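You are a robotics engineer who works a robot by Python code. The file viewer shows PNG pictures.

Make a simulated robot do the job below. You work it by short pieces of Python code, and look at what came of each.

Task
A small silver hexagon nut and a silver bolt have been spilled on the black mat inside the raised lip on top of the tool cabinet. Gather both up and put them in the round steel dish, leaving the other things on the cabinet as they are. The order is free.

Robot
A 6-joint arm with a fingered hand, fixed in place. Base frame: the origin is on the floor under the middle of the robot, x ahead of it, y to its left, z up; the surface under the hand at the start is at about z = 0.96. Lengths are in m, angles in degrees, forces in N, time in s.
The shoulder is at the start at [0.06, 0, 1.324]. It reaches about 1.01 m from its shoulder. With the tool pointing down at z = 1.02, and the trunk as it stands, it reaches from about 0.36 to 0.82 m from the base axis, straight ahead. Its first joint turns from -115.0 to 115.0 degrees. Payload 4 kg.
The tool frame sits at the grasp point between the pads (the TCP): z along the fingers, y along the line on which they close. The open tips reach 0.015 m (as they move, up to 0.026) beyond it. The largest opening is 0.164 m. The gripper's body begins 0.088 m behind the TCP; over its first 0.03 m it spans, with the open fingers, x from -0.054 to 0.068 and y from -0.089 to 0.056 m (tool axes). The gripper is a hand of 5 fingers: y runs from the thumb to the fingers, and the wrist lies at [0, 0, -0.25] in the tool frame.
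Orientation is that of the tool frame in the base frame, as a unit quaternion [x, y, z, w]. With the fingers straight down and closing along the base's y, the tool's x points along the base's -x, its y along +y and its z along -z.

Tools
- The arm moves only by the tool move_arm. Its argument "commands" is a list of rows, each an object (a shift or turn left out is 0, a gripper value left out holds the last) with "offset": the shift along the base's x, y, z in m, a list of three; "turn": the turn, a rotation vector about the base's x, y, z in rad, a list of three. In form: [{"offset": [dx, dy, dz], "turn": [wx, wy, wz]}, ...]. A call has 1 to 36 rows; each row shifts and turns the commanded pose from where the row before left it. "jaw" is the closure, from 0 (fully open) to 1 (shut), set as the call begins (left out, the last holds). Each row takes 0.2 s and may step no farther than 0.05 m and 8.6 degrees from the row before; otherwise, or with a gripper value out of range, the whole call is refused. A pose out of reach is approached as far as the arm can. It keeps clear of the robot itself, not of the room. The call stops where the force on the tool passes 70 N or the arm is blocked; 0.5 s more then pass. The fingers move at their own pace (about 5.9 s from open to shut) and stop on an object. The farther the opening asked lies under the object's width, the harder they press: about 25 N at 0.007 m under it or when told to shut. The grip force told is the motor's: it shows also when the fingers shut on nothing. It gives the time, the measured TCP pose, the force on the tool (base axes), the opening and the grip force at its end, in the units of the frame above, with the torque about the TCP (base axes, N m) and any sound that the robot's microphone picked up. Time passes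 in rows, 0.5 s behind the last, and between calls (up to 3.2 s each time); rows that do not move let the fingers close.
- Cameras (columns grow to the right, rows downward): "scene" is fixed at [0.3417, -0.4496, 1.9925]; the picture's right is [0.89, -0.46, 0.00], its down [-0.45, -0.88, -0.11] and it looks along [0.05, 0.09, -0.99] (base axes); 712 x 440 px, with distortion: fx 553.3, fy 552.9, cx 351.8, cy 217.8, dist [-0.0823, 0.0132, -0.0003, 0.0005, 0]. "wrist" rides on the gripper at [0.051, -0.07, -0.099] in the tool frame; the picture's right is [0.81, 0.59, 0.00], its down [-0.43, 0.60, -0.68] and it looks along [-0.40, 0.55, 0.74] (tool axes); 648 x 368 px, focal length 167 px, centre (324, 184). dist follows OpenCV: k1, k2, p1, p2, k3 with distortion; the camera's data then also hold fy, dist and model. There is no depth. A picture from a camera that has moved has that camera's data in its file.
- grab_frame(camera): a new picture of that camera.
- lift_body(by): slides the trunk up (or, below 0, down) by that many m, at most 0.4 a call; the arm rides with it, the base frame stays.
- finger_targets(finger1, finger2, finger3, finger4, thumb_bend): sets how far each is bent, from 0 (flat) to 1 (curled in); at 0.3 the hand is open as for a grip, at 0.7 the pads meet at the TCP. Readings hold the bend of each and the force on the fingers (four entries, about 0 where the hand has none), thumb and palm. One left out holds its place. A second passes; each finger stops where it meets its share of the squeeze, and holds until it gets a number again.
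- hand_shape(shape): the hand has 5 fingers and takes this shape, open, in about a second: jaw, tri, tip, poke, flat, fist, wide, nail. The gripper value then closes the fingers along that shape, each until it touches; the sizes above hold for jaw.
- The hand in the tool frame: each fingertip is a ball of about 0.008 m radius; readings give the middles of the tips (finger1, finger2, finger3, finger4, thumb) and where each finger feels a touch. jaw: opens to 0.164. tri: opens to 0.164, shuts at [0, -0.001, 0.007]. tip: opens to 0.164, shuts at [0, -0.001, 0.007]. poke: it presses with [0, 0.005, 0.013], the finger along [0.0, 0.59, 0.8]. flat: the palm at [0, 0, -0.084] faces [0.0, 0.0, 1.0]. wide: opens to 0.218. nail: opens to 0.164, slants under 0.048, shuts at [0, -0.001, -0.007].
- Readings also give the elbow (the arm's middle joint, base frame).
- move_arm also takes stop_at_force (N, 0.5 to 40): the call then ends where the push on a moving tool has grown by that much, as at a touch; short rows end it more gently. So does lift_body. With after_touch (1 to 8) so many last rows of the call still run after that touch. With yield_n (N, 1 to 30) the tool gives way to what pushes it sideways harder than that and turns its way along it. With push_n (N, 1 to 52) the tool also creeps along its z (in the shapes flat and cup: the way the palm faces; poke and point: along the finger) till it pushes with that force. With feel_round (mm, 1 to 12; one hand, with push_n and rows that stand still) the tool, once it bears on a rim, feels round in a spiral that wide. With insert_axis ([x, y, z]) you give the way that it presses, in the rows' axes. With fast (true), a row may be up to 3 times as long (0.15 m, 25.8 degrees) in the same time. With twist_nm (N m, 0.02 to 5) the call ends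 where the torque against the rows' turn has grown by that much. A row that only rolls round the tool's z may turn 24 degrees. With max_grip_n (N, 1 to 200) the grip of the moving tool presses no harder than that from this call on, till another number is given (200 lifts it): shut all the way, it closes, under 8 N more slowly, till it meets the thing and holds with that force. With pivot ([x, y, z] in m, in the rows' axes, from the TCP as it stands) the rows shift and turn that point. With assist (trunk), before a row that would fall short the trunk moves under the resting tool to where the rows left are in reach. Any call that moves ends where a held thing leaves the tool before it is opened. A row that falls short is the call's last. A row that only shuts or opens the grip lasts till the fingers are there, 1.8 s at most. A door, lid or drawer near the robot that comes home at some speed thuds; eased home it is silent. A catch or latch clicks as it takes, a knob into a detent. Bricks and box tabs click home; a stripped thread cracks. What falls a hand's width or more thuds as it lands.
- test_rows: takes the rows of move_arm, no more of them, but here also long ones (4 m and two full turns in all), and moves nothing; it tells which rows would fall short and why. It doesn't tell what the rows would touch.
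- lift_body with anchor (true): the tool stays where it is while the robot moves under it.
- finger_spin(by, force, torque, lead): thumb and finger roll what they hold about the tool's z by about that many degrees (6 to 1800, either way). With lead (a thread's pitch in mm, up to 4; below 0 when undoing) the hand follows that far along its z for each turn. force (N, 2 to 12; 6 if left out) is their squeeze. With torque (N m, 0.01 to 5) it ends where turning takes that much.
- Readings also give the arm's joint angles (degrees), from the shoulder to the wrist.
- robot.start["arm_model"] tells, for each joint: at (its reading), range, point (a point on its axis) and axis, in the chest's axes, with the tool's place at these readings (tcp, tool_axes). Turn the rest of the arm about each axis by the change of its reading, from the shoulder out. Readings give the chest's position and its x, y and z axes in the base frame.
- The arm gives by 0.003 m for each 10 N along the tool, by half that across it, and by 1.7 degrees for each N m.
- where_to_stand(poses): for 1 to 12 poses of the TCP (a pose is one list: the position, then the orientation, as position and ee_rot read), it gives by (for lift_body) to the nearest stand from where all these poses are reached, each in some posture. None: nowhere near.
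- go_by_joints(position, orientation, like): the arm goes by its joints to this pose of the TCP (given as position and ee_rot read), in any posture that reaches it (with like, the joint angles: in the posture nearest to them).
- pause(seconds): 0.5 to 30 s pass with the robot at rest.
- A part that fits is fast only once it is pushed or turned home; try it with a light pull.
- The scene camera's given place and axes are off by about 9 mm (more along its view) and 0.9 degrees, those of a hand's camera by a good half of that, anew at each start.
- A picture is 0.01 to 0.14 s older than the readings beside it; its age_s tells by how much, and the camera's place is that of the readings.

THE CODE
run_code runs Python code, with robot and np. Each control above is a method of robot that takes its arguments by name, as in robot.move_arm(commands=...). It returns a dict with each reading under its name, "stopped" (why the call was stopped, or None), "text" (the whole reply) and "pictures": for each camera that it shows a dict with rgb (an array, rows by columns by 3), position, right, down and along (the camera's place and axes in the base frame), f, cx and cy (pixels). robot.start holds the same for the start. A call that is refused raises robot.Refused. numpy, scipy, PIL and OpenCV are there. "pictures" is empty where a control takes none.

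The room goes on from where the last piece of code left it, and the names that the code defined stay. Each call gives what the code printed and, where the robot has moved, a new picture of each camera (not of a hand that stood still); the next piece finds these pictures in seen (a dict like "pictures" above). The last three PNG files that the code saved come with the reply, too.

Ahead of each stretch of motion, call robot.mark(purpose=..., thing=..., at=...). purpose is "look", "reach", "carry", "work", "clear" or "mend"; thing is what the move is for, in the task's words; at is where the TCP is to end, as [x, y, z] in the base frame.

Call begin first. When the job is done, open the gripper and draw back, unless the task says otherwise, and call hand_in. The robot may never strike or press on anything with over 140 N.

Request:
begin()

```text
The code runs in /workdir/runs/start0.
time: 0.0
position: [0.4893, -0.3444, 1.2759]
ee_rot: [0.0, 1.0, 0.0, -0.002]
force: [0.3, -0.4, 0.4]
torque: [-0.03, 0.03, 0.01]
opening: 0.1641
grasp_force: 0.1
shape: jaw
bend: [0.3, 0.3, 0.3, 0.3, 0.3]
finger forces: [0.0, 0.0, 0.1, 0.1, 0.0, 0.0]
fingertips: [[0.0852, -0.0278, 0.007], [0.0532, 0.0731, 0.0068], [-0.0533, 0.0732, 0.007], [-0.0851, -0.028, 0.0071], [0.0001, -0.0904, 0.0066]]
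joint angles: [38.8, 20.5, 0.0, 91.3, 0.0, 68.2, -128.8]
elbow: [0.1843, -0.0995, 1.6435]
trunk travel left (down, up): [-0.852, 0.138]
chest position: [0.001, -0.0012, 1.323]
chest axes: [[1.0, 0.0004, -0.0011], [-0.0004, 1.0, 0.0004], [0.0011, -0.0004, 1.0]]
at 0 s; pictures: scene, wrist
```

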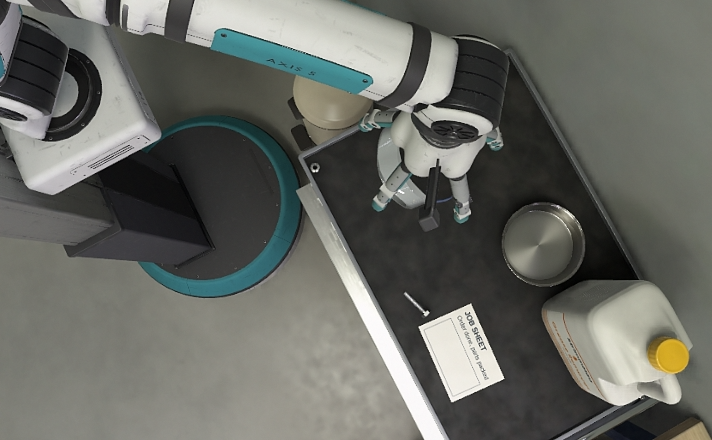

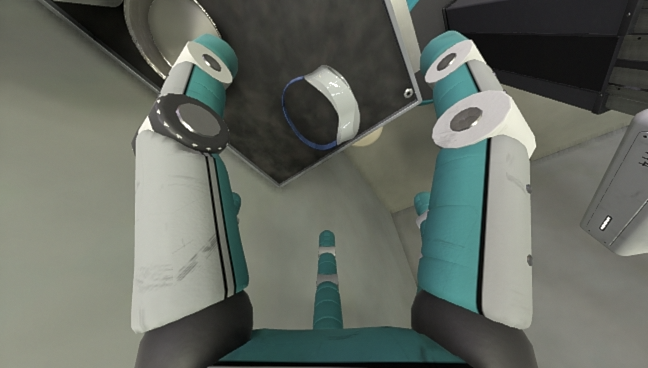

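```python
import cv2, numpy as np
from PIL import Image
S=robot.start
print({k:v for k,v in S.items() if k not in('pictures','text')})
for k,p in S['pictures'].items():
    print(k,{a:b for a,b in p.items() if a!='rgb'})
def crop(p,x0,y0,x1,y1,s,name):
    im=Image.fromarray(p['rgb']).crop((x0,y0,x1,y1)).resize(((x1-x0)*s,(y1-y0)*s),Image.BICUBIC); im.save(name)
sc=S['pictures']['scene']; wr=S['pictures']['wrist']
crop(sc,280,20,712,440,3,'a.png')
crop(sc,290,140,350,200,14,'b.png')
crop(wr,370,50,450,130,10,'c.png')
```

```text
{'stopped': None, 'time': 0.0, 'position': [0.4893, -0.3444, 1.2759], 'ee_rot': [0.0, 1.0, 0.0, -0.002], 'force': [0.3, -0.4, 0.4], 'torque': [-0.03, 0.03, 0.01], 'opening': 0.1641, 'grasp_force': 0.1, 'shape': 'jaw', 'bend': [0.3, 0.3, 0.3, 0.3, 0.3], 'finger forces': [0.0, 0.0, 0.1, 0.1, 0.0, 0.0], 'fingertips': [[0.0852, -0.0278, 0.007], [0.0532, 0.0731, 0.0068], [-0.0533, 0.0732, 0.007], [-0.0851, -0.028, 0.0071], [0.0001, -0.0904, 0.0066]], 'joint angles': [38.8, 20.5, 0.0, 91.3, 0.0, 68.2, -128.8], 'elbow': [0.1843, -0.0995, 1.6435], 'trunk travel left (down, up)': [-0.852, 0.138], 'chest position': [0.001, -0.0012, 1.323], 'chest axes': [[1.0, 0.0004, -0.0011], [-0.0004, 1.0, 0.0004], [0.0011, -0.0004, 1.0]], 'arm_model': {'at': [38.83, 20.52, 0.0, 91.32, 0.0, 68.16, -128.85], 'range': [[-112.0, 112.0], [-18.0, 155.0], [0.0, 0.0], [2.0, 147.0], [-164.0, 164.0], [-81.0, 81.0], [-172.0, 172.0]], 'point': [[0.0587, 0.0004, -0.0996], [0.0585, 0.0005, 0.0004], [0.0873, -0.0227, 0.0996], [0.1829, -0.0998, 0.3173], [0.2878, -0.1842, 0.3055], [0.4867, -0.3442, 0.2035], [0.4868, -0.3442, 0.1335]], 'axis': [[0.0011, -0.0004, -1.0], [0.627, 0.7791, 0.0004], [0.0, 0.0, 0.0], [0.627, 0.7791, 0.0004], [0.7235, -0.5821, -0.371], [0.6269, 0.7791, 0.0004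], [0.0011, -0.0004, -1.0]], 'slides': [False, False, False, False, False, False, False], 'tcp': [0.487, -0.3443, -0.0465], 'tool_axes': [[-1.0, -0.0004, -0.0011], [-0.0004, 1.0, -0.0004], [0.0011, -0.0004, -1.0]]}}
scene {'position': array([ 0.3417, -0.4496,  1.9925]), 'right': array([ 0.8895, -0.4569,  0.    ]), 'down': array([-0.4543, -0.8845, -0.1058]), 'along': array([ 0.0484,  0.0941, -0.9944]), 'f': 553.3, 'cx': 351.8, 'cy': 217.8, 'fy': 552.9, 'dist': array([-0.0823,  0.0132, -0.0003,  0.0005,  0.    ]), 'model': 'radial', 'age_s': 0.043}
wrist {'position': array([ 0.4404, -0.4161,  1.375 ]), 'right': array([-0.8101,  0.5862,  0.0012]), 'down': array([0.4319, 0.5954, 0.6775]), 'along': array([ 0.3964,  0.5494, -0.7356]), 'f': 167.3, 'cx': 324.0, 'cy': 184.0, 'age_s': 0.039}
at 0 s; pictures: a.png, b.png, c.png
```

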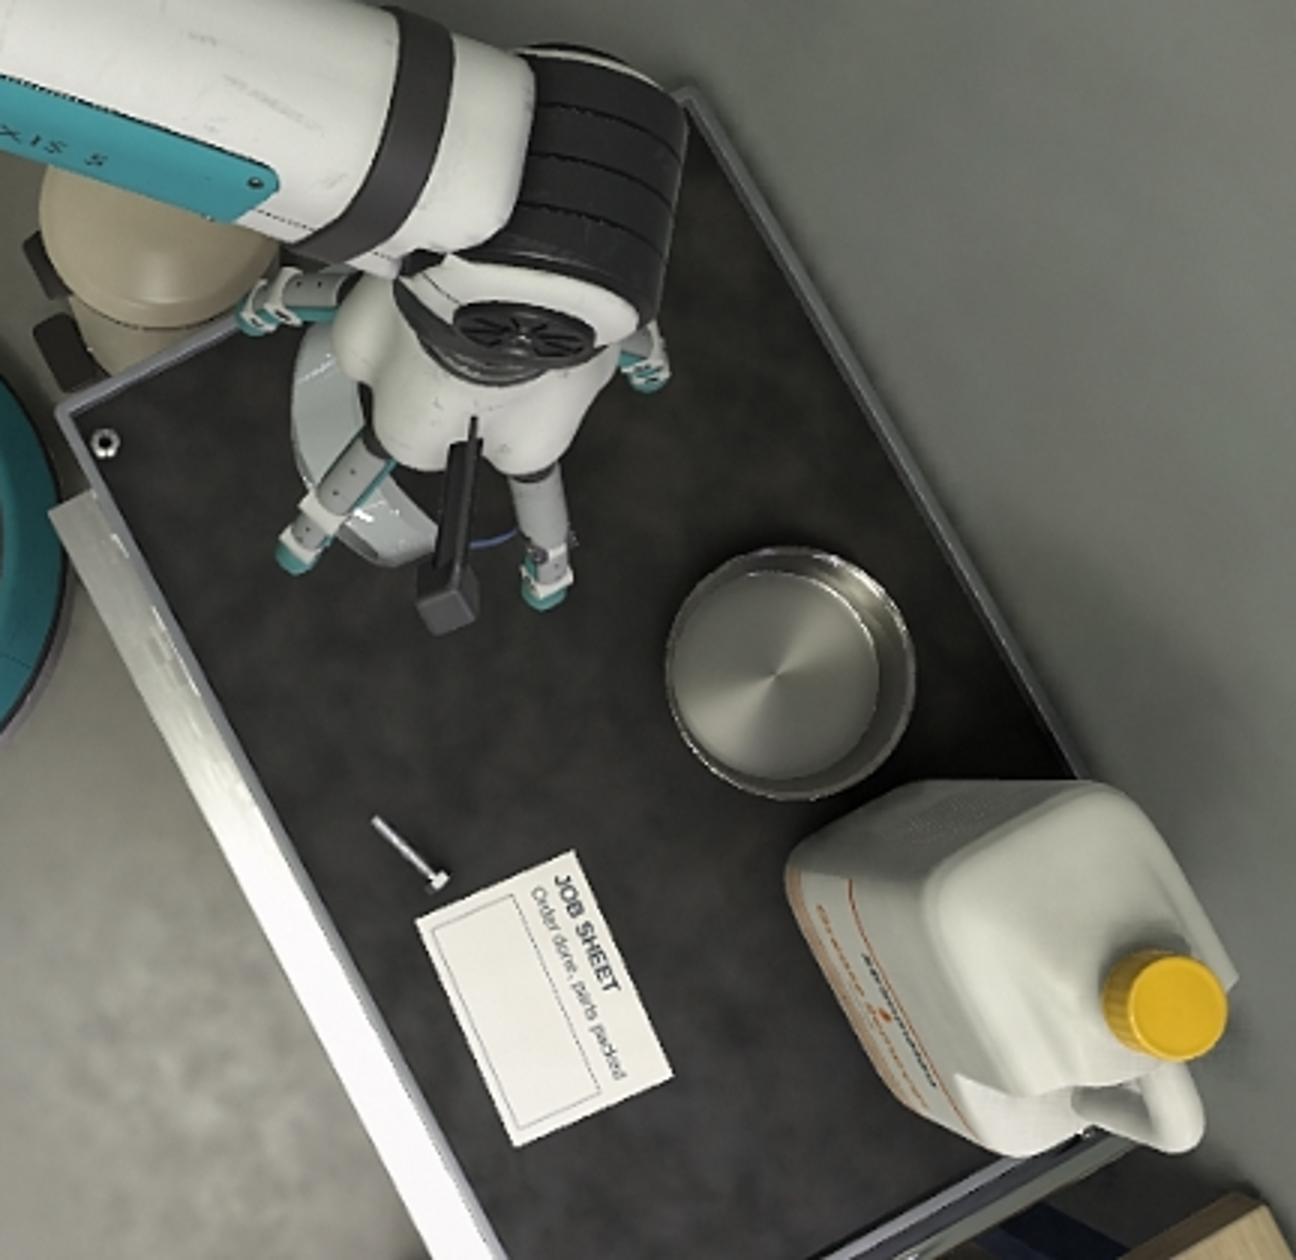

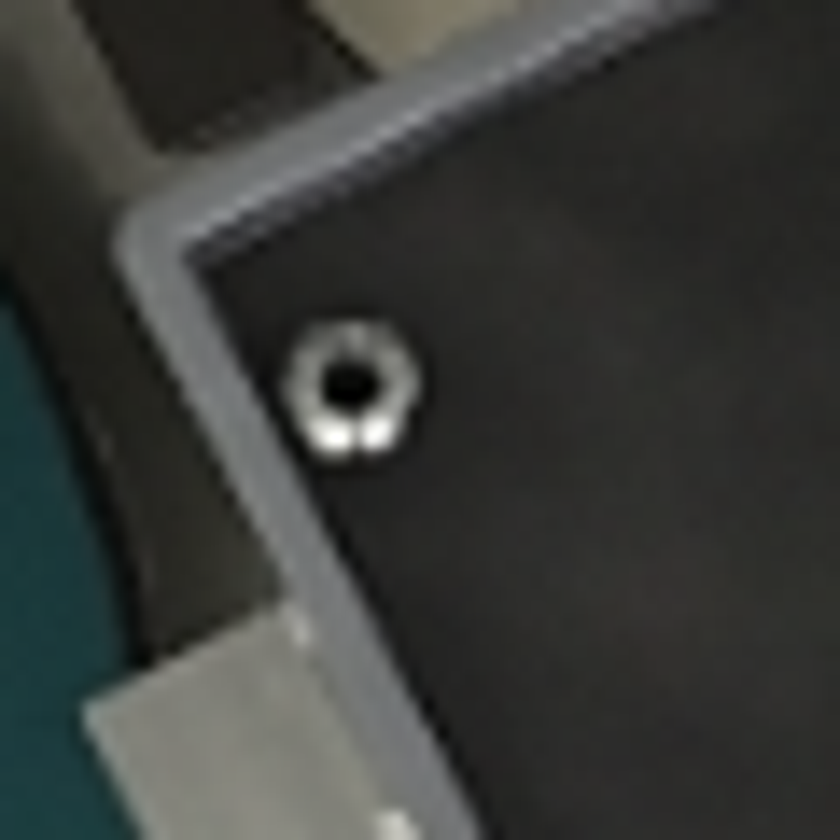

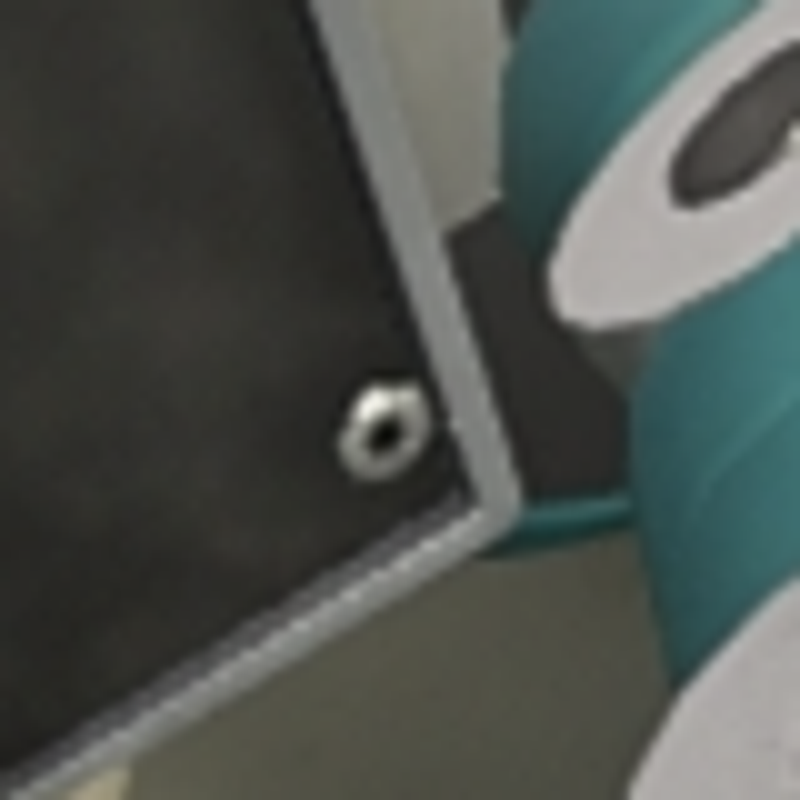

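```python
from scipy.spatial.transform import Rotation as Rot
def ray(p,u,v):
    if 'dist' in p:
        K=np.array([[p['f'],0,p['cx']],[0,p['fy'],p['cy']],[0,0,1]])
        x,y=cv2.undistortPoints(np.array([[[u,v]]],float),K,np.array(p['dist']))[0,0]
    else: x,y=(u-p['cx'])/p['f'],(v-p['cy'])/p['f']
    d=np.array(p['along'])+x*np.array(p['right'])+y*np.array(p['down'])
    return np.array(p['position']),d/np.linalg.norm(d)
def bp(p,u,v,z):
    o,d=ray(p,u,v); return o+d*(z-o[2])/d[2]
def proj(p,X):
    d=np.array(X)-p['position']; x=d@p['right']/(d@p['along']); y=d@p['down']/(d@p['along'])
    if 'dist' in p:
        k1,k2,p1,p2,k3=p['dist']; r=x*x+y*y; s=1+k1*r+k2*r*r
        x,y=x*s+2*p1*x*y+p2*(r+2*x*x),y*s+p1*(r+2*y*y)+2*p2*x*y
    return np.array([p['cx']+p['f']*x,p['cy']+p.get('fy',p['f'])*y])
def tri(obs):
    A=np.zeros((3,3));b=np.zeros(3);rs=[ray(*o) for o in obs]
    for o,d in rs:
        M=np.eye(3)-np.outer(d,d);A+=M;b+=M@o
    X=np.linalg.solve(A,b)
    return X,[np.linalg.norm(np.cross(X-o,d)) for o,d in rs]
np.set_printoptions(precision=4,suppress=True)
ns=(290+351/14-.5,140+383/14-.5); nw=(370+38.5-.5,50+43.3-.5)
print('nut',tri([(sc,*ns),(wr,*nw)]))
print('corner out',tri([(sc,290+115/14-.5,140+222/14-.5),(wr,370+52.4-.5,50+51.8-.5)]))
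print('far corner',tri([(sc,280+688/3,20+87/3),(wr,280,187)]))
for z in (.96,):
    print('nut',bp(sc,*ns,z+.008),bp(wr,*nw,z+.008))
    for n,(u,v) in dict(tip=(376,819),head=(441,884),dish=(775,677),c1=(72,413),c2=(684,99),lip=(490,1210),sheet1=(415,919),sheet2=(573,850),can=(787,870),can2=(920,785)).items():
        print(n,bp(sc,280+u/3-.5,20+v/3-.5,z))
crop(sc,390,280,450,340,14,'b.png')
crop(wr,100,0,460,200,4,'c.png')
crop(sc,490,190,600,300,8,'a.png')
```

```text
nut (array([ 0.3678, -0.2522,  1.0342]), [np.float64(0.004857535601254196), np.float64(0.004857535601253937)])
corner out (array([ 0.3502, -0.2193,  1.0302]), [np.float64(0.0053244080479494), np.float64(0.005324408047949586)])
far corner (array([ 0.8208, -0.1815,  0.9399]), [np.float64(0.013105302531546747), np.float64(0.013105302531546638)])
nut [ 0.3733 -0.2348  0.968 ] [ 0.3498 -0.2248  0.968 ]
tip [ 0.4157 -0.5208  0.96  ]
head [ 0.4329 -0.5746  0.96  ]
dish [ 0.6799 -0.5582  0.96  ]
c1 [ 0.3633 -0.2067  0.96  ]
c2 [ 0.8134 -0.2009  0.96  ]
lip [ 0.3675 -0.7637  0.96  ]
sheet1 [ 0.4087 -0.5861  0.96  ]
sheet2 [ 0.5154 -0.5939  0.96  ]
can [ 0.6285 -0.667   0.96  ]
can2 [ 0.7295 -0.6603  0.96  ]
at 0 s; pictures: b.png, c.png, a.png
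```

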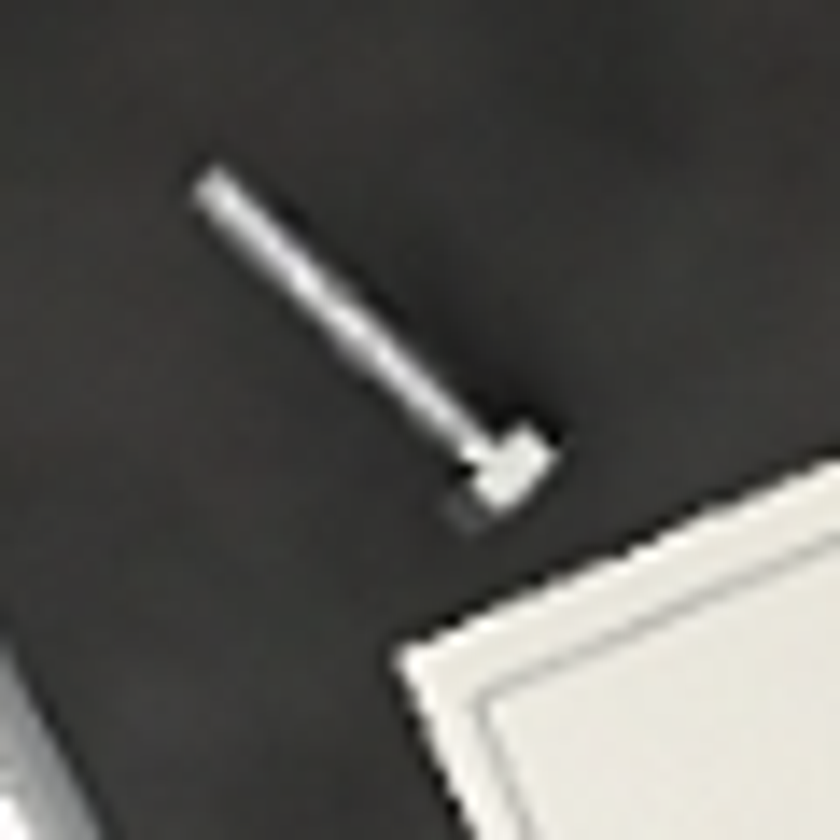

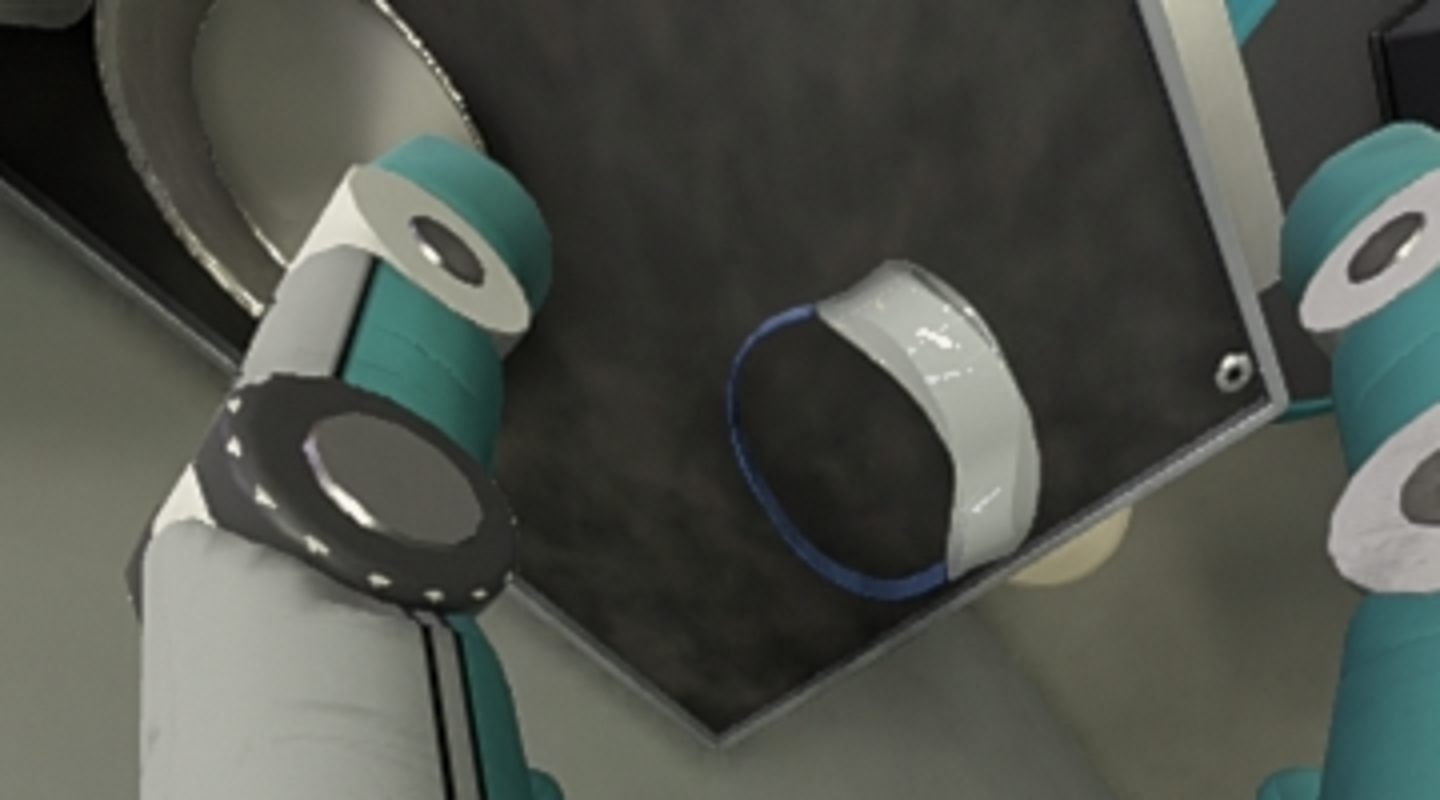

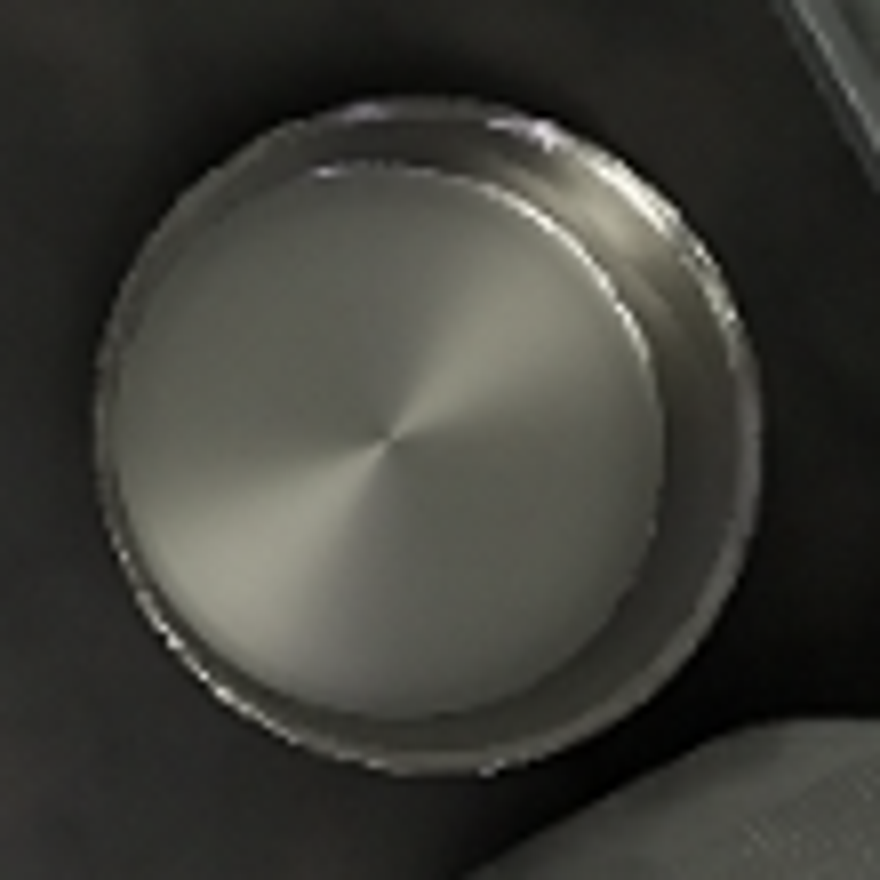

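```python
LOG=[dict(r=S,w=wr,s=sc)]
def show(r,keys=('stopped','time','position','ee_rot','force','torque','opening','grasp_force','bend','finger forces','fingertips','joint angles')):
    for k in keys: print(k,r.get(k))
    for k in r:
        if k not in S: print(k,r[k])
robot.mark(purpose='reach',thing='silver bolt',at=[0.42,-0.55,0.965])
r=robot.hand_shape(shape='nail'); print(r['text'])
```

```text
time: 0.9
position: [0.4907, -0.3454, 1.2749]
ee_rot: [0.0, 1.0, 0.0, -0.002]
force: [-0.2, 0.8, 0.4]
torque: [0.01, 0.02, 0.03]
opening: 0.1641
grasp_force: 0.0
shape: nail
bend: [0.09, 0.3, 0.3, 0.09, 0.23]
finger forces: [0.0, 0.0, 0.0, 0.0, 0.1, 0.0]
fingertips: [[0.1088, -0.035, -0.0063], [0.0532, 0.0731, 0.0068], [-0.0533, 0.0732, 0.007], [-0.108, -0.0345, -0.0068], [0.0001, -0.0904, 0.0066]]
joint angles: [38.9, 20.6, 0.0, 91.3, 0.0, 68.2, -128.9]
elbow: [0.1869, -0.1016, 1.6406]
trunk travel left (down, up): [-0.852, 0.138]
chest position: [0.0009, -0.0012, 1.323]
chest axes: [[1.0, 0.0, -0.0011], [0.0, 1.0, 0.0004], [0.0011, -0.0004, 1.0]]
at 1 s; pictures: scene, wrist
```

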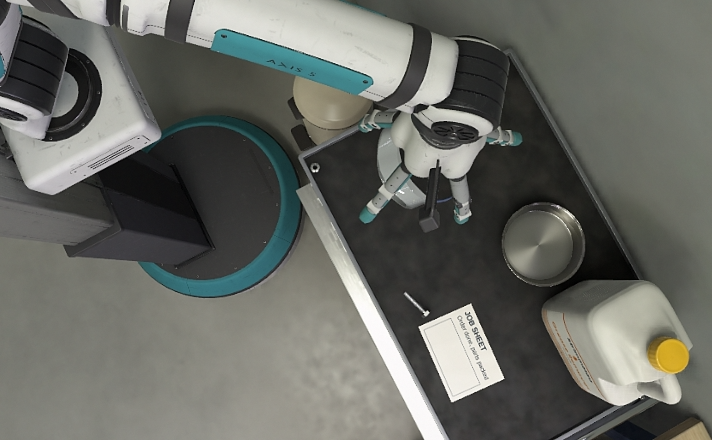

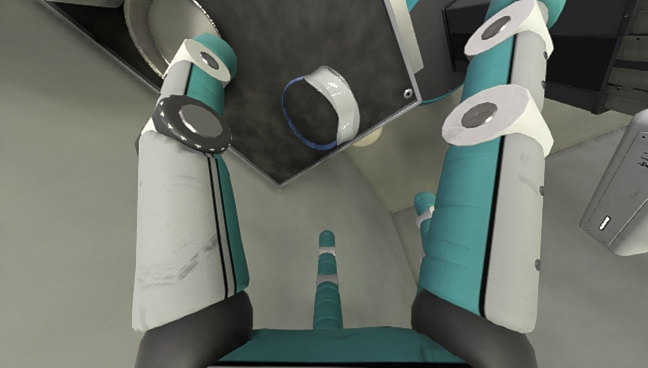

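```python
cur=r
def Rz(yaw): # tool y points along yaw (deg), z down
    a=np.radians(yaw); y=np.array([np.cos(a),np.sin(a),0]); z=np.array([0,0,-1.]); return Rot.from_matrix(np.c_[np.cross(y,z),y,z])
def plan(pos,R,via=(),step=0.035,astep=7.0,nmin=3,start=None):
    st=start or cur
    p0=np.array(st['position']); R0=Rot.from_quat(st['ee_rot'])
    C=np.array([p0,*via,pos],float)
    t=np.linspace(0,1,400)
    from scipy.special import comb
    n=len(C)-1
    P=sum(comb(n,i)*((1-t)**(n-i)*t**i)[:,None]*C[i] for i in range(n+1))
    s=np.r_[0,np.cumsum(np.linalg.norm(np.diff(P,axis=0),axis=1))]
    rv=(R*R0.inv()).as_rotvec()
    N=max(nmin,int(np.ceil(1.3*max(s[-1]/step,np.degrees(np.linalg.norm(rv))/astep))))
    w=np.sin(np.pi*(np.arange(N)+.5)/N)**.5; f=np.r_[0,np.cumsum(w)]/w.sum()
    Q=np.array([np.interp(f*s[-1],s,P[:,k]) for k in range(3)]).T
    return [dict(offset=(Q[i+1]-Q[i]).tolist(),turn=(rv*(f[i+1]-f[i])).tolist()) for i in range(N)]
def mv(rows,**kw):
    global cur
    cur=robot.move_arm(commands=rows,**kw)
    LOG.append(dict(r=cur,w=cur['pictures'].get('wrist'),s=cur['pictures'].get('scene')))
    print(cur['text']); return cur
rows=plan([0.415,-0.545,1.09],Rz(17.4))
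print(len(rows),robot.test_rows(commands=rows)['text'])
mv(rows,jaw=0.86)
```

```text
14 every row is in reach
fingertips at the last pose, as now bent (base frame): [[0.347, -0.452, 1.098], [0.466, -0.472, 1.084], [0.498, -0.573, 1.085], [0.411, -0.658, 1.099], [0.327, -0.571, 1.084]]
time: 4.8
position: [0.4134, -0.5435, 1.0916]
ee_rot: [0.591, 0.807, -0.001, 0.001]
force: [0.2, 0.1, 0.4]
torque: [-0.03, -0.02, 0.01]
opening: 0.0219
grasp_force: 0.0
shape: nail
bend: [0.0, 0.71, 0.71, 0.0, 0.59]
finger forces: [0.0, 0.0, 0.0, 0.0, 0.0, 0.1]
fingertips: [[0.1101, -0.0357, -0.0095], [0.0109, 0.0151, -0.0065], [-0.0114, 0.0151, -0.0069], [-0.1094, -0.0352, -0.0088], [0.001, -0.0201, -0.0074]]
joint angles: [57.0, 47.5, 0.0, 76.0, -0.1, 56.3, -74.4]
elbow: [0.2153, -0.2416, 1.5332]
joints allow a turn about the tool's z of: [240.0, -90.0]
trunk travel left (down, up): [-0.852, 0.138]
chest position: [0.0013, -0.0023, 1.3239]
chest axes: [[1.0, 0.0, -0.001], [0.0, 1.0, 0.0012], [0.001, -0.0012, 1.0]]
at 5 s; pictures: scene, wrist
```

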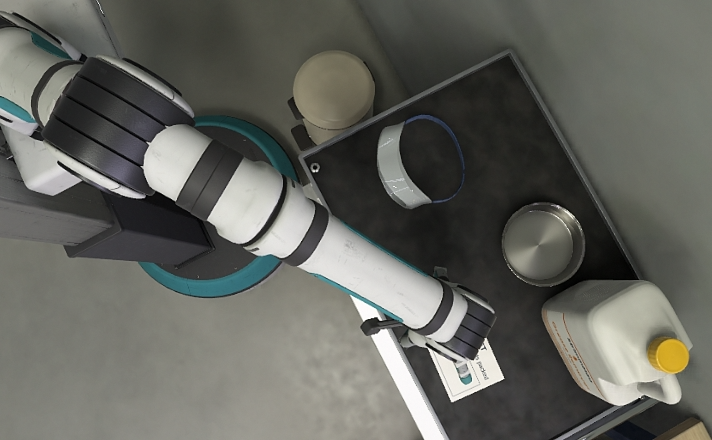

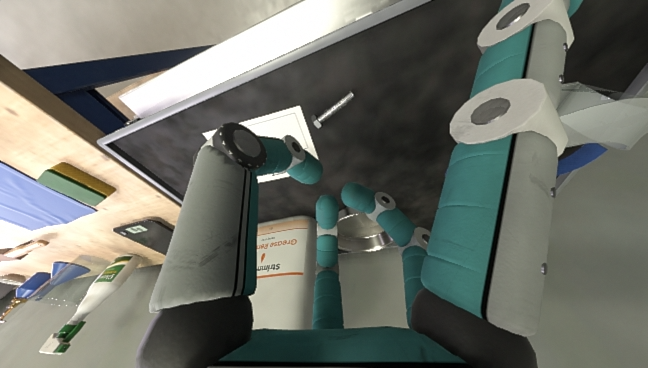

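```python
w1=seen['wrist']; s1=seen['scene']; r1=cur
print({a:b for a,b in w1.items() if a!='rgb'})
crop(w1,270,70,410,240,7,'a.png')
crop(w1,80,0,460,220,4,'b.png')
crop(s1,280,30,712,440,3,'c.png')
def toolpt(r,v): return np.array(r['position'])+Rot.from_quat(r['ee_rot']).apply(v)
for t in r1['fingertips']: print(proj(w1,toolpt(r1,t)),proj(s1,toolpt(r1,t)))
for t in S['fingertips']: print(proj(wr,toolpt(S,t)),proj(sc,toolpt(S,t)))
```

```text
{'position': array([ 0.3304, -0.5173,  1.1913]), 'right': array([ 0.317 ,  0.9484, -0.0035]), 'down': array([ 0.698 , -0.2309,  0.6779]), 'along': array([ 0.642 , -0.2173, -0.7352]), 'f': 167.3, 'cx': 324.0, 'cy': 184.0, 'age_s': 0.044}
[512.8368   5.2855] [354.1693 275.124 ]
[348.8319 190.4581] [420.129  296.7114]
[325.7611 201.9152] [430.0312 306.617 ]
[204.4084 216.0024] [451.7646 373.0266]
[310.6458 168.0655] [409.148  316.7483]
[429.2109  66.9988] [367.0566 202.4342]
[418.9079 197.7019] [353.6566 125.3612]
[325.724  233.2455] [423.466   90.7041]
[234.6497 196.5889] [479.7427 145.2821]
[226.4863  65.1339] [446.1987 215.0861]
at 5 s; pictures: a.png, b.png, c.png
```

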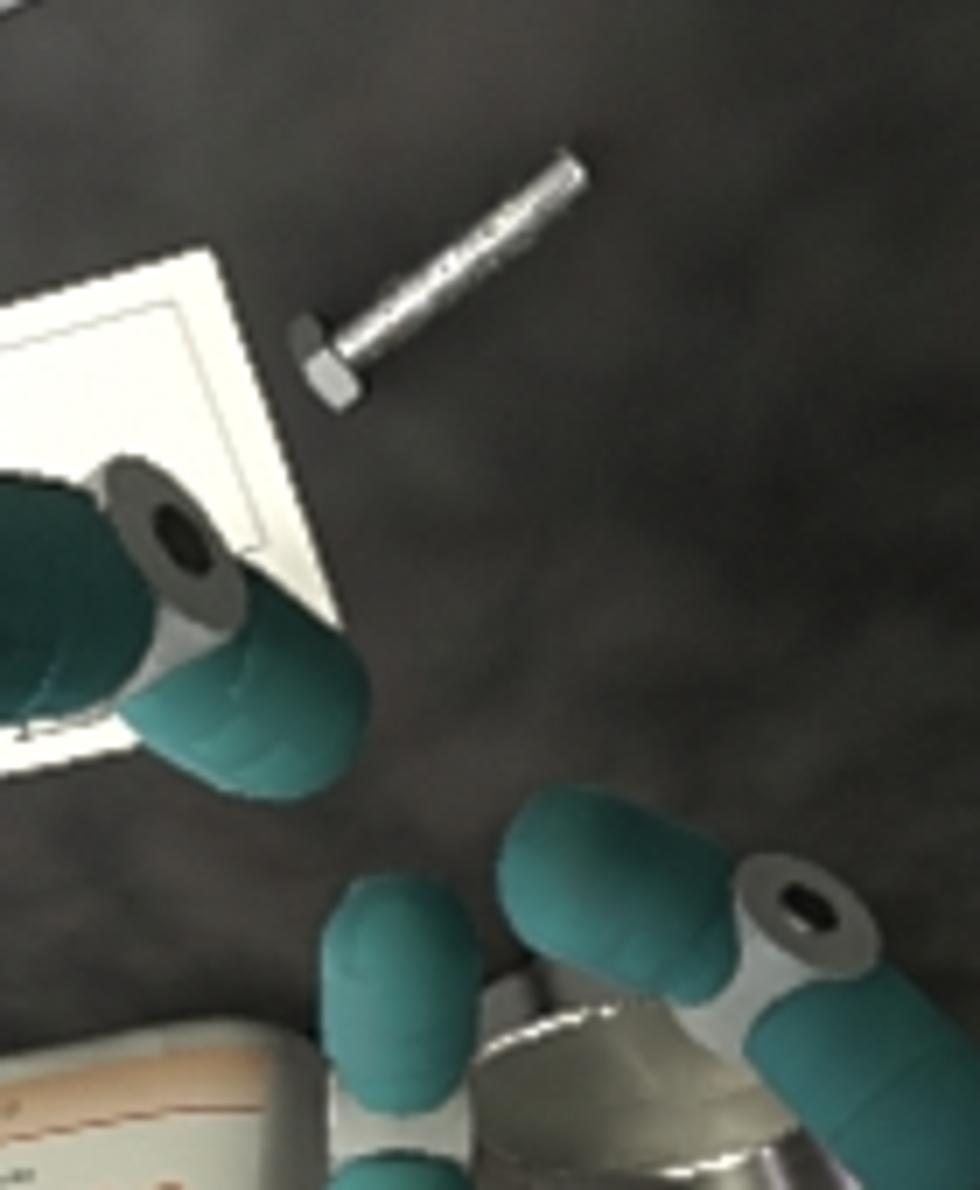

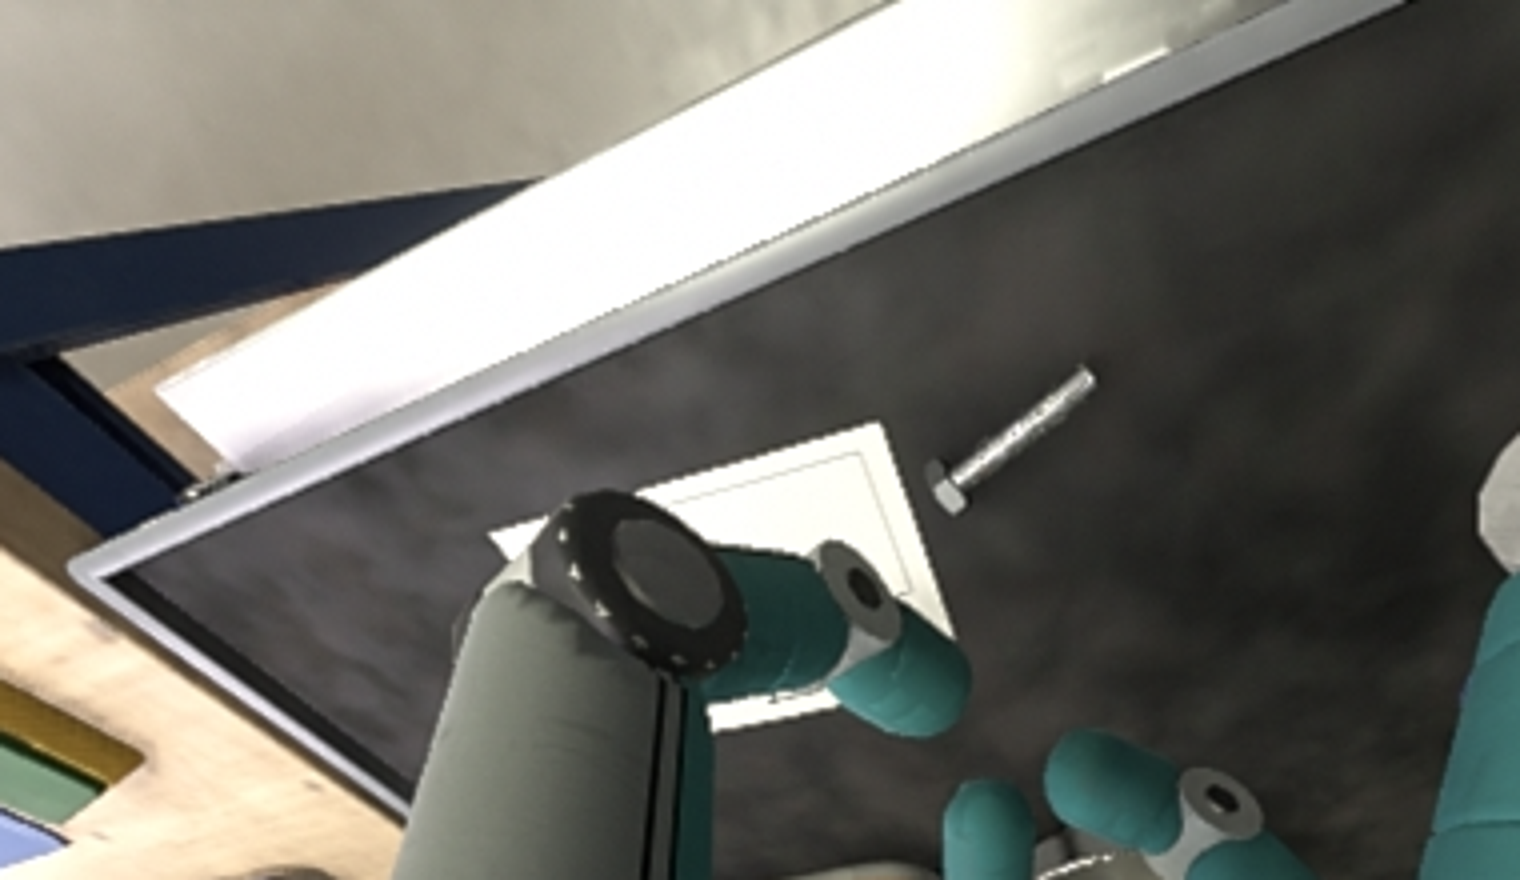

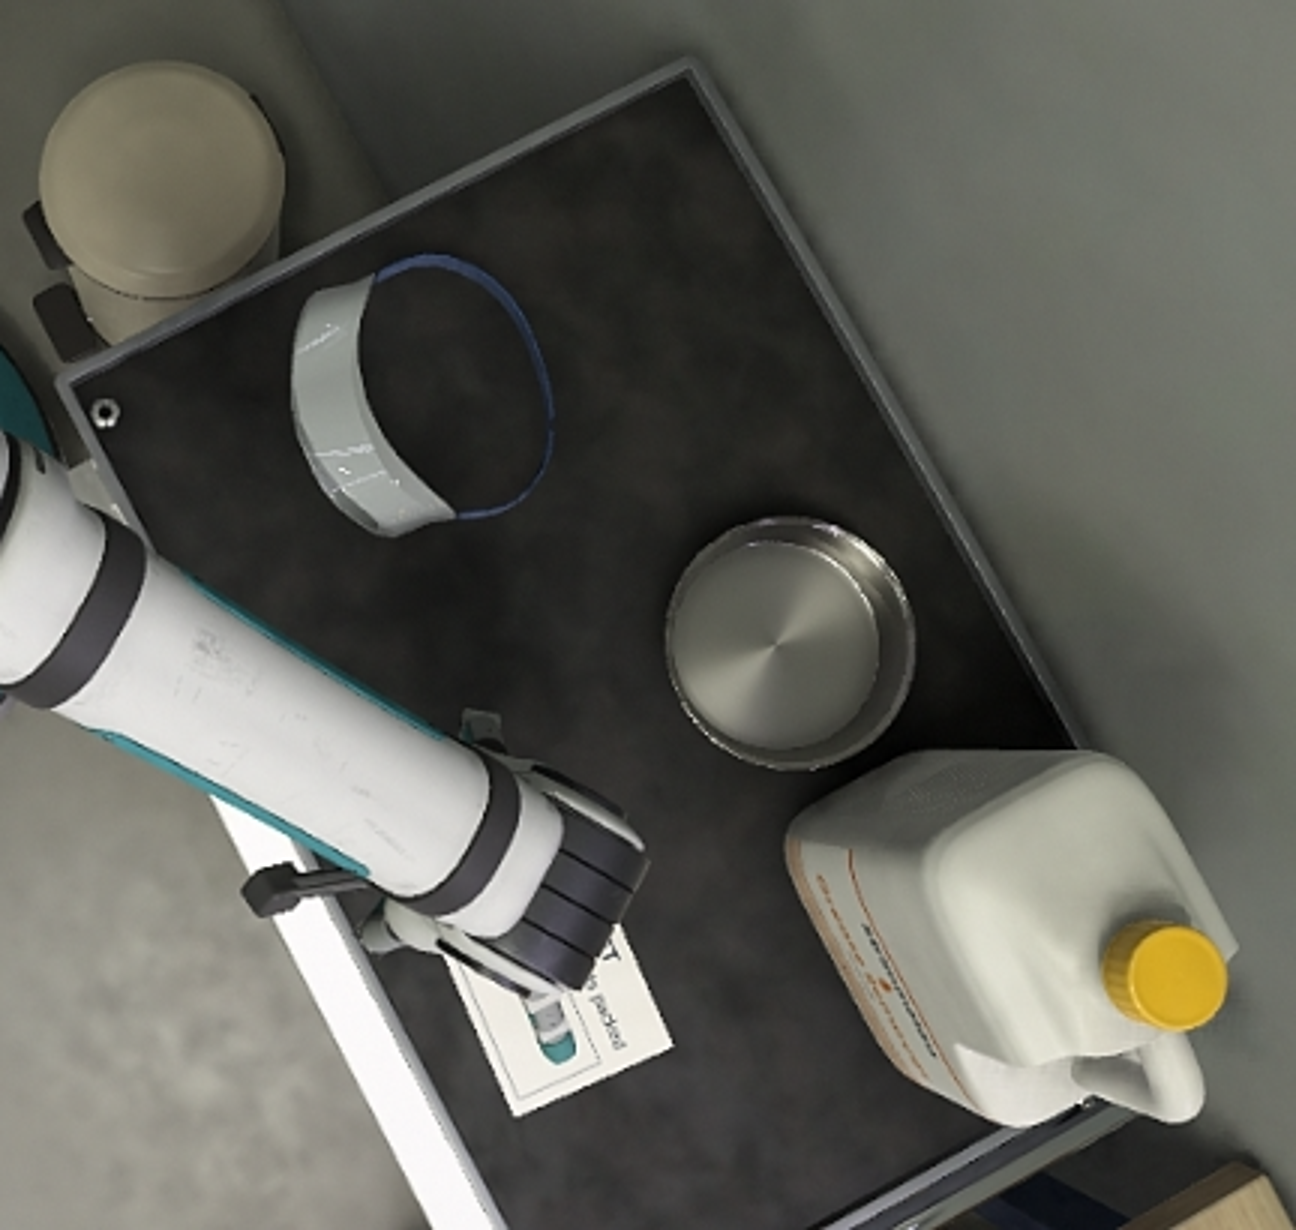

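```python
from scipy.optimize import least_squares
def px(x0,y0,s,u,v): return (x0+u/s-.5,y0+v/s-.5)
def corr(p,e):
    M=np.c_[p['right'],p['down'],p['along']]
    U,_,Vt=np.linalg.svd(M); M=U@Vt
    M2=M@Rot.from_rotvec(e[3:]).as_matrix()
    q=dict(p); q['position']=p['position']+M@e[:3]; q['right'],q['down'],q['along']=M2.T; return q
OBS=[]; FIX=[]
def ob(n,p,uv,s=0.6): OBS.append((n,p,np.array(uv),s))
ob('nut',sc,ns); ob('nut',wr,nw)
ob('cin',sc,px(290,140,14,178,247)); ob('cin',wr,px(370,50,10,484,506))
ob('cfar',s1,px(280,30,3,692,55),1); ob('cfar',wr,px(100,0,4,720,752),1)
ob('strap1',s1,px(280,30,3,456,516),1); ob('strap1',wr,px(100,0,4,817,309),1)
ob('tip',sc,px(390,280,14,205,181)); ob('tip',w1,px(270,70,7,576,166))
ob('head',sc,px(390,280,14,499,481)); ob('head',w1,px(270,70,7,325,361))
ob('sh1',sc,px(390,280,14,392,655),.4); ob('sh1',w1,px(270,70,7,209,246),.4)
ob('sh3',s1,px(280,30,3,516,1117),.6); ob('sh3',w1,px(80,0,4,486,534),.6)
ob('handle',sc,px(290,140,14,80,708),.8); ob('handle',LOG[0]['w'],px(100,0,4,1280,275),3)
for i,uv in {0:(377.5,204.5),1:(364.5,125.2),3:(495.2,143.8),4:(460.5,216.8)}.items(): FIX.append((toolpt(S,S['fingertips'][i]),sc,np.array(uv),1.5))
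FIX.append((toolpt(r1,r1['fingertips'][3]),s1,np.array((465.5,378.5)),1.5))
for i,uv in {1:(351.6,193.5),2:(326.8,204),4:(310.2,171.6)}.items(): FIX.append((toolpt(r1,r1['fingertips'][i]),w1,np.array(uv),1.5))
ZP={'sh1':(0.0005,.0005),'sh3':(0.0005,.0005),'nut':(.008,.002),'tip':(.004,.001),'head':(.007,.001),'cin':(.014,.005),'cfar':(.014,.005)}
Z0=[0.96,0.006]
def BA():
    global ES,EW,PT,ZM
    names=sorted({o[0] for o in OBS})
    x0=np.r_[np.zeros(12),Z0[0],np.concatenate([next(bp(o[1],*o[2],.96) for o in OBS if o[0]==n) for n in names])]
    def res(x):
        es,ew=x[:6],x[6:12]; P=dict(zip(names,x[13:].reshape(-1,3)))
        R=[es/np.array([.006,.006,.01,.012,.012,.012]),ew/np.array([.003,.003,.004,.006,.006,.006]),[(x[12]-Z0[0])/Z0[1]]]
        cache={}
        def C(p):
            if id(p) not in cache: cache[id(p)]=corr(p,es if 'dist' in p else ew)
            return cache[id(p)]
        for n,p,uv,s in OBS: R.append((proj(C(p),P[n])-uv)/s)
        for X,p,uv,s in FIX: R.append((proj(C(p),X)-uv)/s)
        for n,(h,s) in ZP.items():
            if n in P: R.append([(P[n][2]-x[12]-h)/s])
        return np.concatenate(R)
    sol=least_squares(res,x0,x_scale=0.01,loss='soft_l1',f_scale=2)
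    x=sol.x; ES,EW,ZM=x[:6],x[6:12],x[12]; PT=dict(zip(names,x[13:].reshape(-1,3)))
    sd=np.sqrt(np.diag(np.linalg.pinv(sol.jac.T@sol.jac)))
    print('ES',ES,'\nEW',EW,sd[6:12],'\nz',ZM,sd[12],'cost',sol.cost)
    for i,n in enumerate(names): print(n,PT[n],sd[13+3*i:16+3*i])
    print(np.round(sol.fun,1))
BA()
cw=lambda p:corr(p,ES if 'dist' in p else EW)
for uv in [(105,578),(700,298),(1410,2)]: print('lip in',bp(cw(w1),*px(80,0,4,*uv),ZM+.014))
for n,uv,h in [('dish',(775,647),.002),('gog',(293,385),.03),('gog2',(308,297),.03),('gog3',(380,535),.03),('can',(787,840),0),('can2',(920,753),0)]: print(n,bp(cw(s1),*px(280,30,3,*uv),ZM+h))
```

```text
ES [ 0.0005 -0.0047  0.017  -0.0035 -0.0214  0.0023] 
EW [-0.0005 -0.0024  0.0055 -0.0044 -0.0014 -0.0006] [0.0009 0.0009 0.0022 0.0049 0.0045 0.0044] 
z 0.9633780023627633 0.0026933800189164973 cost 8.455511220333563
cfar [ 0.7862 -0.1922  0.9762] [0.0045 0.0036 0.0055]
cin [ 0.343  -0.201   0.9762] [0.0018 0.0022 0.0046]
handle [ 0.3014 -0.2353  0.9035] [0.0027 0.005  0.0225]
head [ 0.4117 -0.5573  0.9706] [0.0015 0.0012 0.0028]
nut [ 0.3551 -0.2265  0.9714] [0.0017 0.0018 0.0032]
sh1 [ 0.3885 -0.5712  0.9639] [0.0013 0.0011 0.0027]
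sh3 [ 0.3796 -0.7189  0.9639] [0.0017 0.0022 0.0027]
strap1 [ 0.505  -0.3865  1.0374] [0.0145 0.0063 0.081 ]
tip [ 0.3954 -0.5061  0.9674] [0.0013 0.001  0.0028]
[ 0.1 -0.8  1.7 -0.3 -1.8  0.2 -0.2 -0.8  1.4 -0.7 -0.2 -0.1  0.6 -0.1
  0.1 -0.1  0.1  0.   0.3  0.1  0.4 -0.4  0.  -0.7  0.3 -0.  -0.  -0.
  0.   0.1 -0.   0.  -0.1  0.8 -0.2 -0.1 -0.5 -0.3 -0.1 -0.1  0.2 -0.5
  0.6  0.4  0.3  0.  -0.2  0.  -0.8  0.9 -0.5  0.3 -0.3 -0.4  0.5 -0.2
 -0.2  0.2 -0.8 -0.5 -0.2 -0.1  0.6  0.5 -0.9 -0.   0.   0.   0.   0.2
 -0.2 -0.2]
lip in [ 0.3472 -0.8469  0.9774]
lip in [ 0.3419 -0.6002  0.9774]
lip in [ 0.344  -0.428   0.9774]
dish [ 0.6529 -0.5428  0.9654]
gog [ 0.463  -0.2686  0.9934]
gog2 [ 0.4962 -0.2245  0.9934]
gog3 [ 0.467  -0.3731  0.9934]
can [ 0.6035 -0.649   0.9634]
can2 [ 0.7017 -0.6411  0.9634]
at 5 s; pictures: none, as the robot has not moved
```

```python
robot.mark(purpose='reach',thing='silver bolt',at=[0.4078,-0.5387,0.965])
mv(plan([0.4078,-0.5387,0.995],Rz(5),step=0.03))
w2=cur['pictures']['wrist']; r2=cur
crop(w2,260,110,400,240,8,'a.png')
for n in('head','tip','sh1'): print(n,(proj(cw(w2),PT[n])+.5-[260,110])*8)
```

```text
time: 6.3
position: [0.4062, -0.5387, 0.9942]
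ee_rot: [0.678, 0.735, 0.001, -0.001]
force: [-0.4, 0.1, 0.9]
torque: [0.01, 0.01, 0.0]
opening: 0.0219
grasp_force: 0.1
shape: nail
bend: [0.0, 0.71, 0.71, 0.0, 0.59]
finger forces: [0.1, 0.0, 0.1, 0.0, 0.1, 0.1]
fingertips: [[0.1109, -0.0354, -0.0092], [0.0109, 0.0151, -0.0065], [-0.0114, 0.0151, -0.0069], [-0.111, -0.036, -0.0089], [-0.0006, -0.0187, -0.0064]]
joint angles: [57.3, 55.9, 0.0, 76.5, 0.2, 47.6, -62.2]
elbow: [0.2303, -0.2635, 1.4878]
joints allow a turn about the tool's z of: [230.0, -110.0]
trunk travel left (down, up): [-0.852, 0.138]
chest position: [0.0014, -0.0025, 1.3239]
chest axes: [[1.0, 0.0, -0.0011], [0.0, 1.0, 0.0014], [0.0011, -0.0014, 1.0]]
Traceback (most recent call last):
  File "code7", line 4, in <module>
    w2=cur['pictures']['wrist']; r2=cur
       ~~~~~~~~~~~~~~~^^^^^^^^^
KeyError: 'wrist'
at 6 s; pictures: scene, wrist
```

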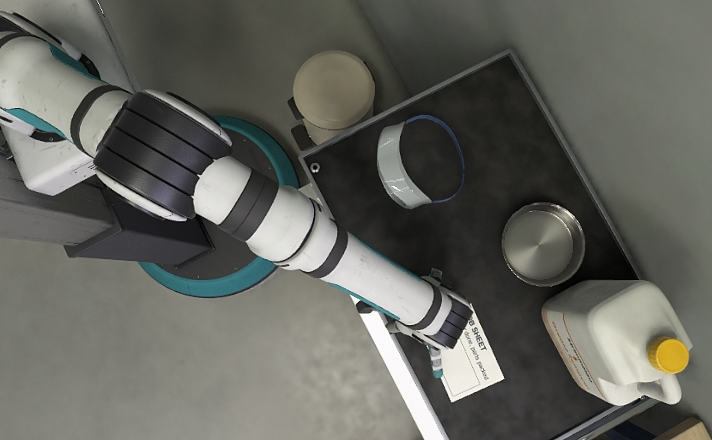

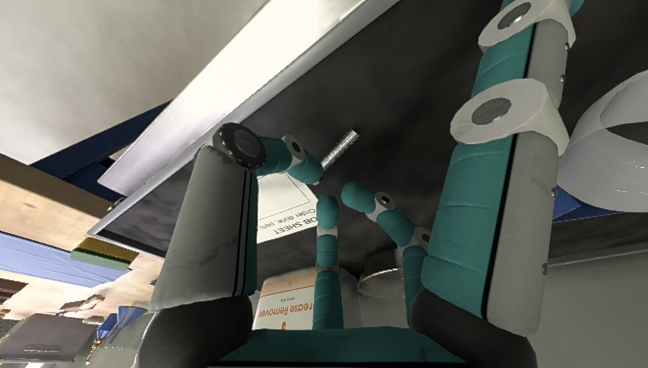

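```python
w2=seen['wrist']; r2=cur; s2=seen['scene']
crop(w2,250,110,390,250,8,'a.png')
crop(w2,70,0,420,270,4,'b.png')
crop(sc,410,295,515,410,9,'c.png')
for n in('head','tip','sh1'): print(n,(proj(cw(w2),PT[n])+.5-[250,110])*8)
```

```text
head [489.6189 517.1137]
tip [839.1489 165.1107]
sh1 [271.8479 391.3891]
at 6 s; pictures: a.png, b.png, c.png
```

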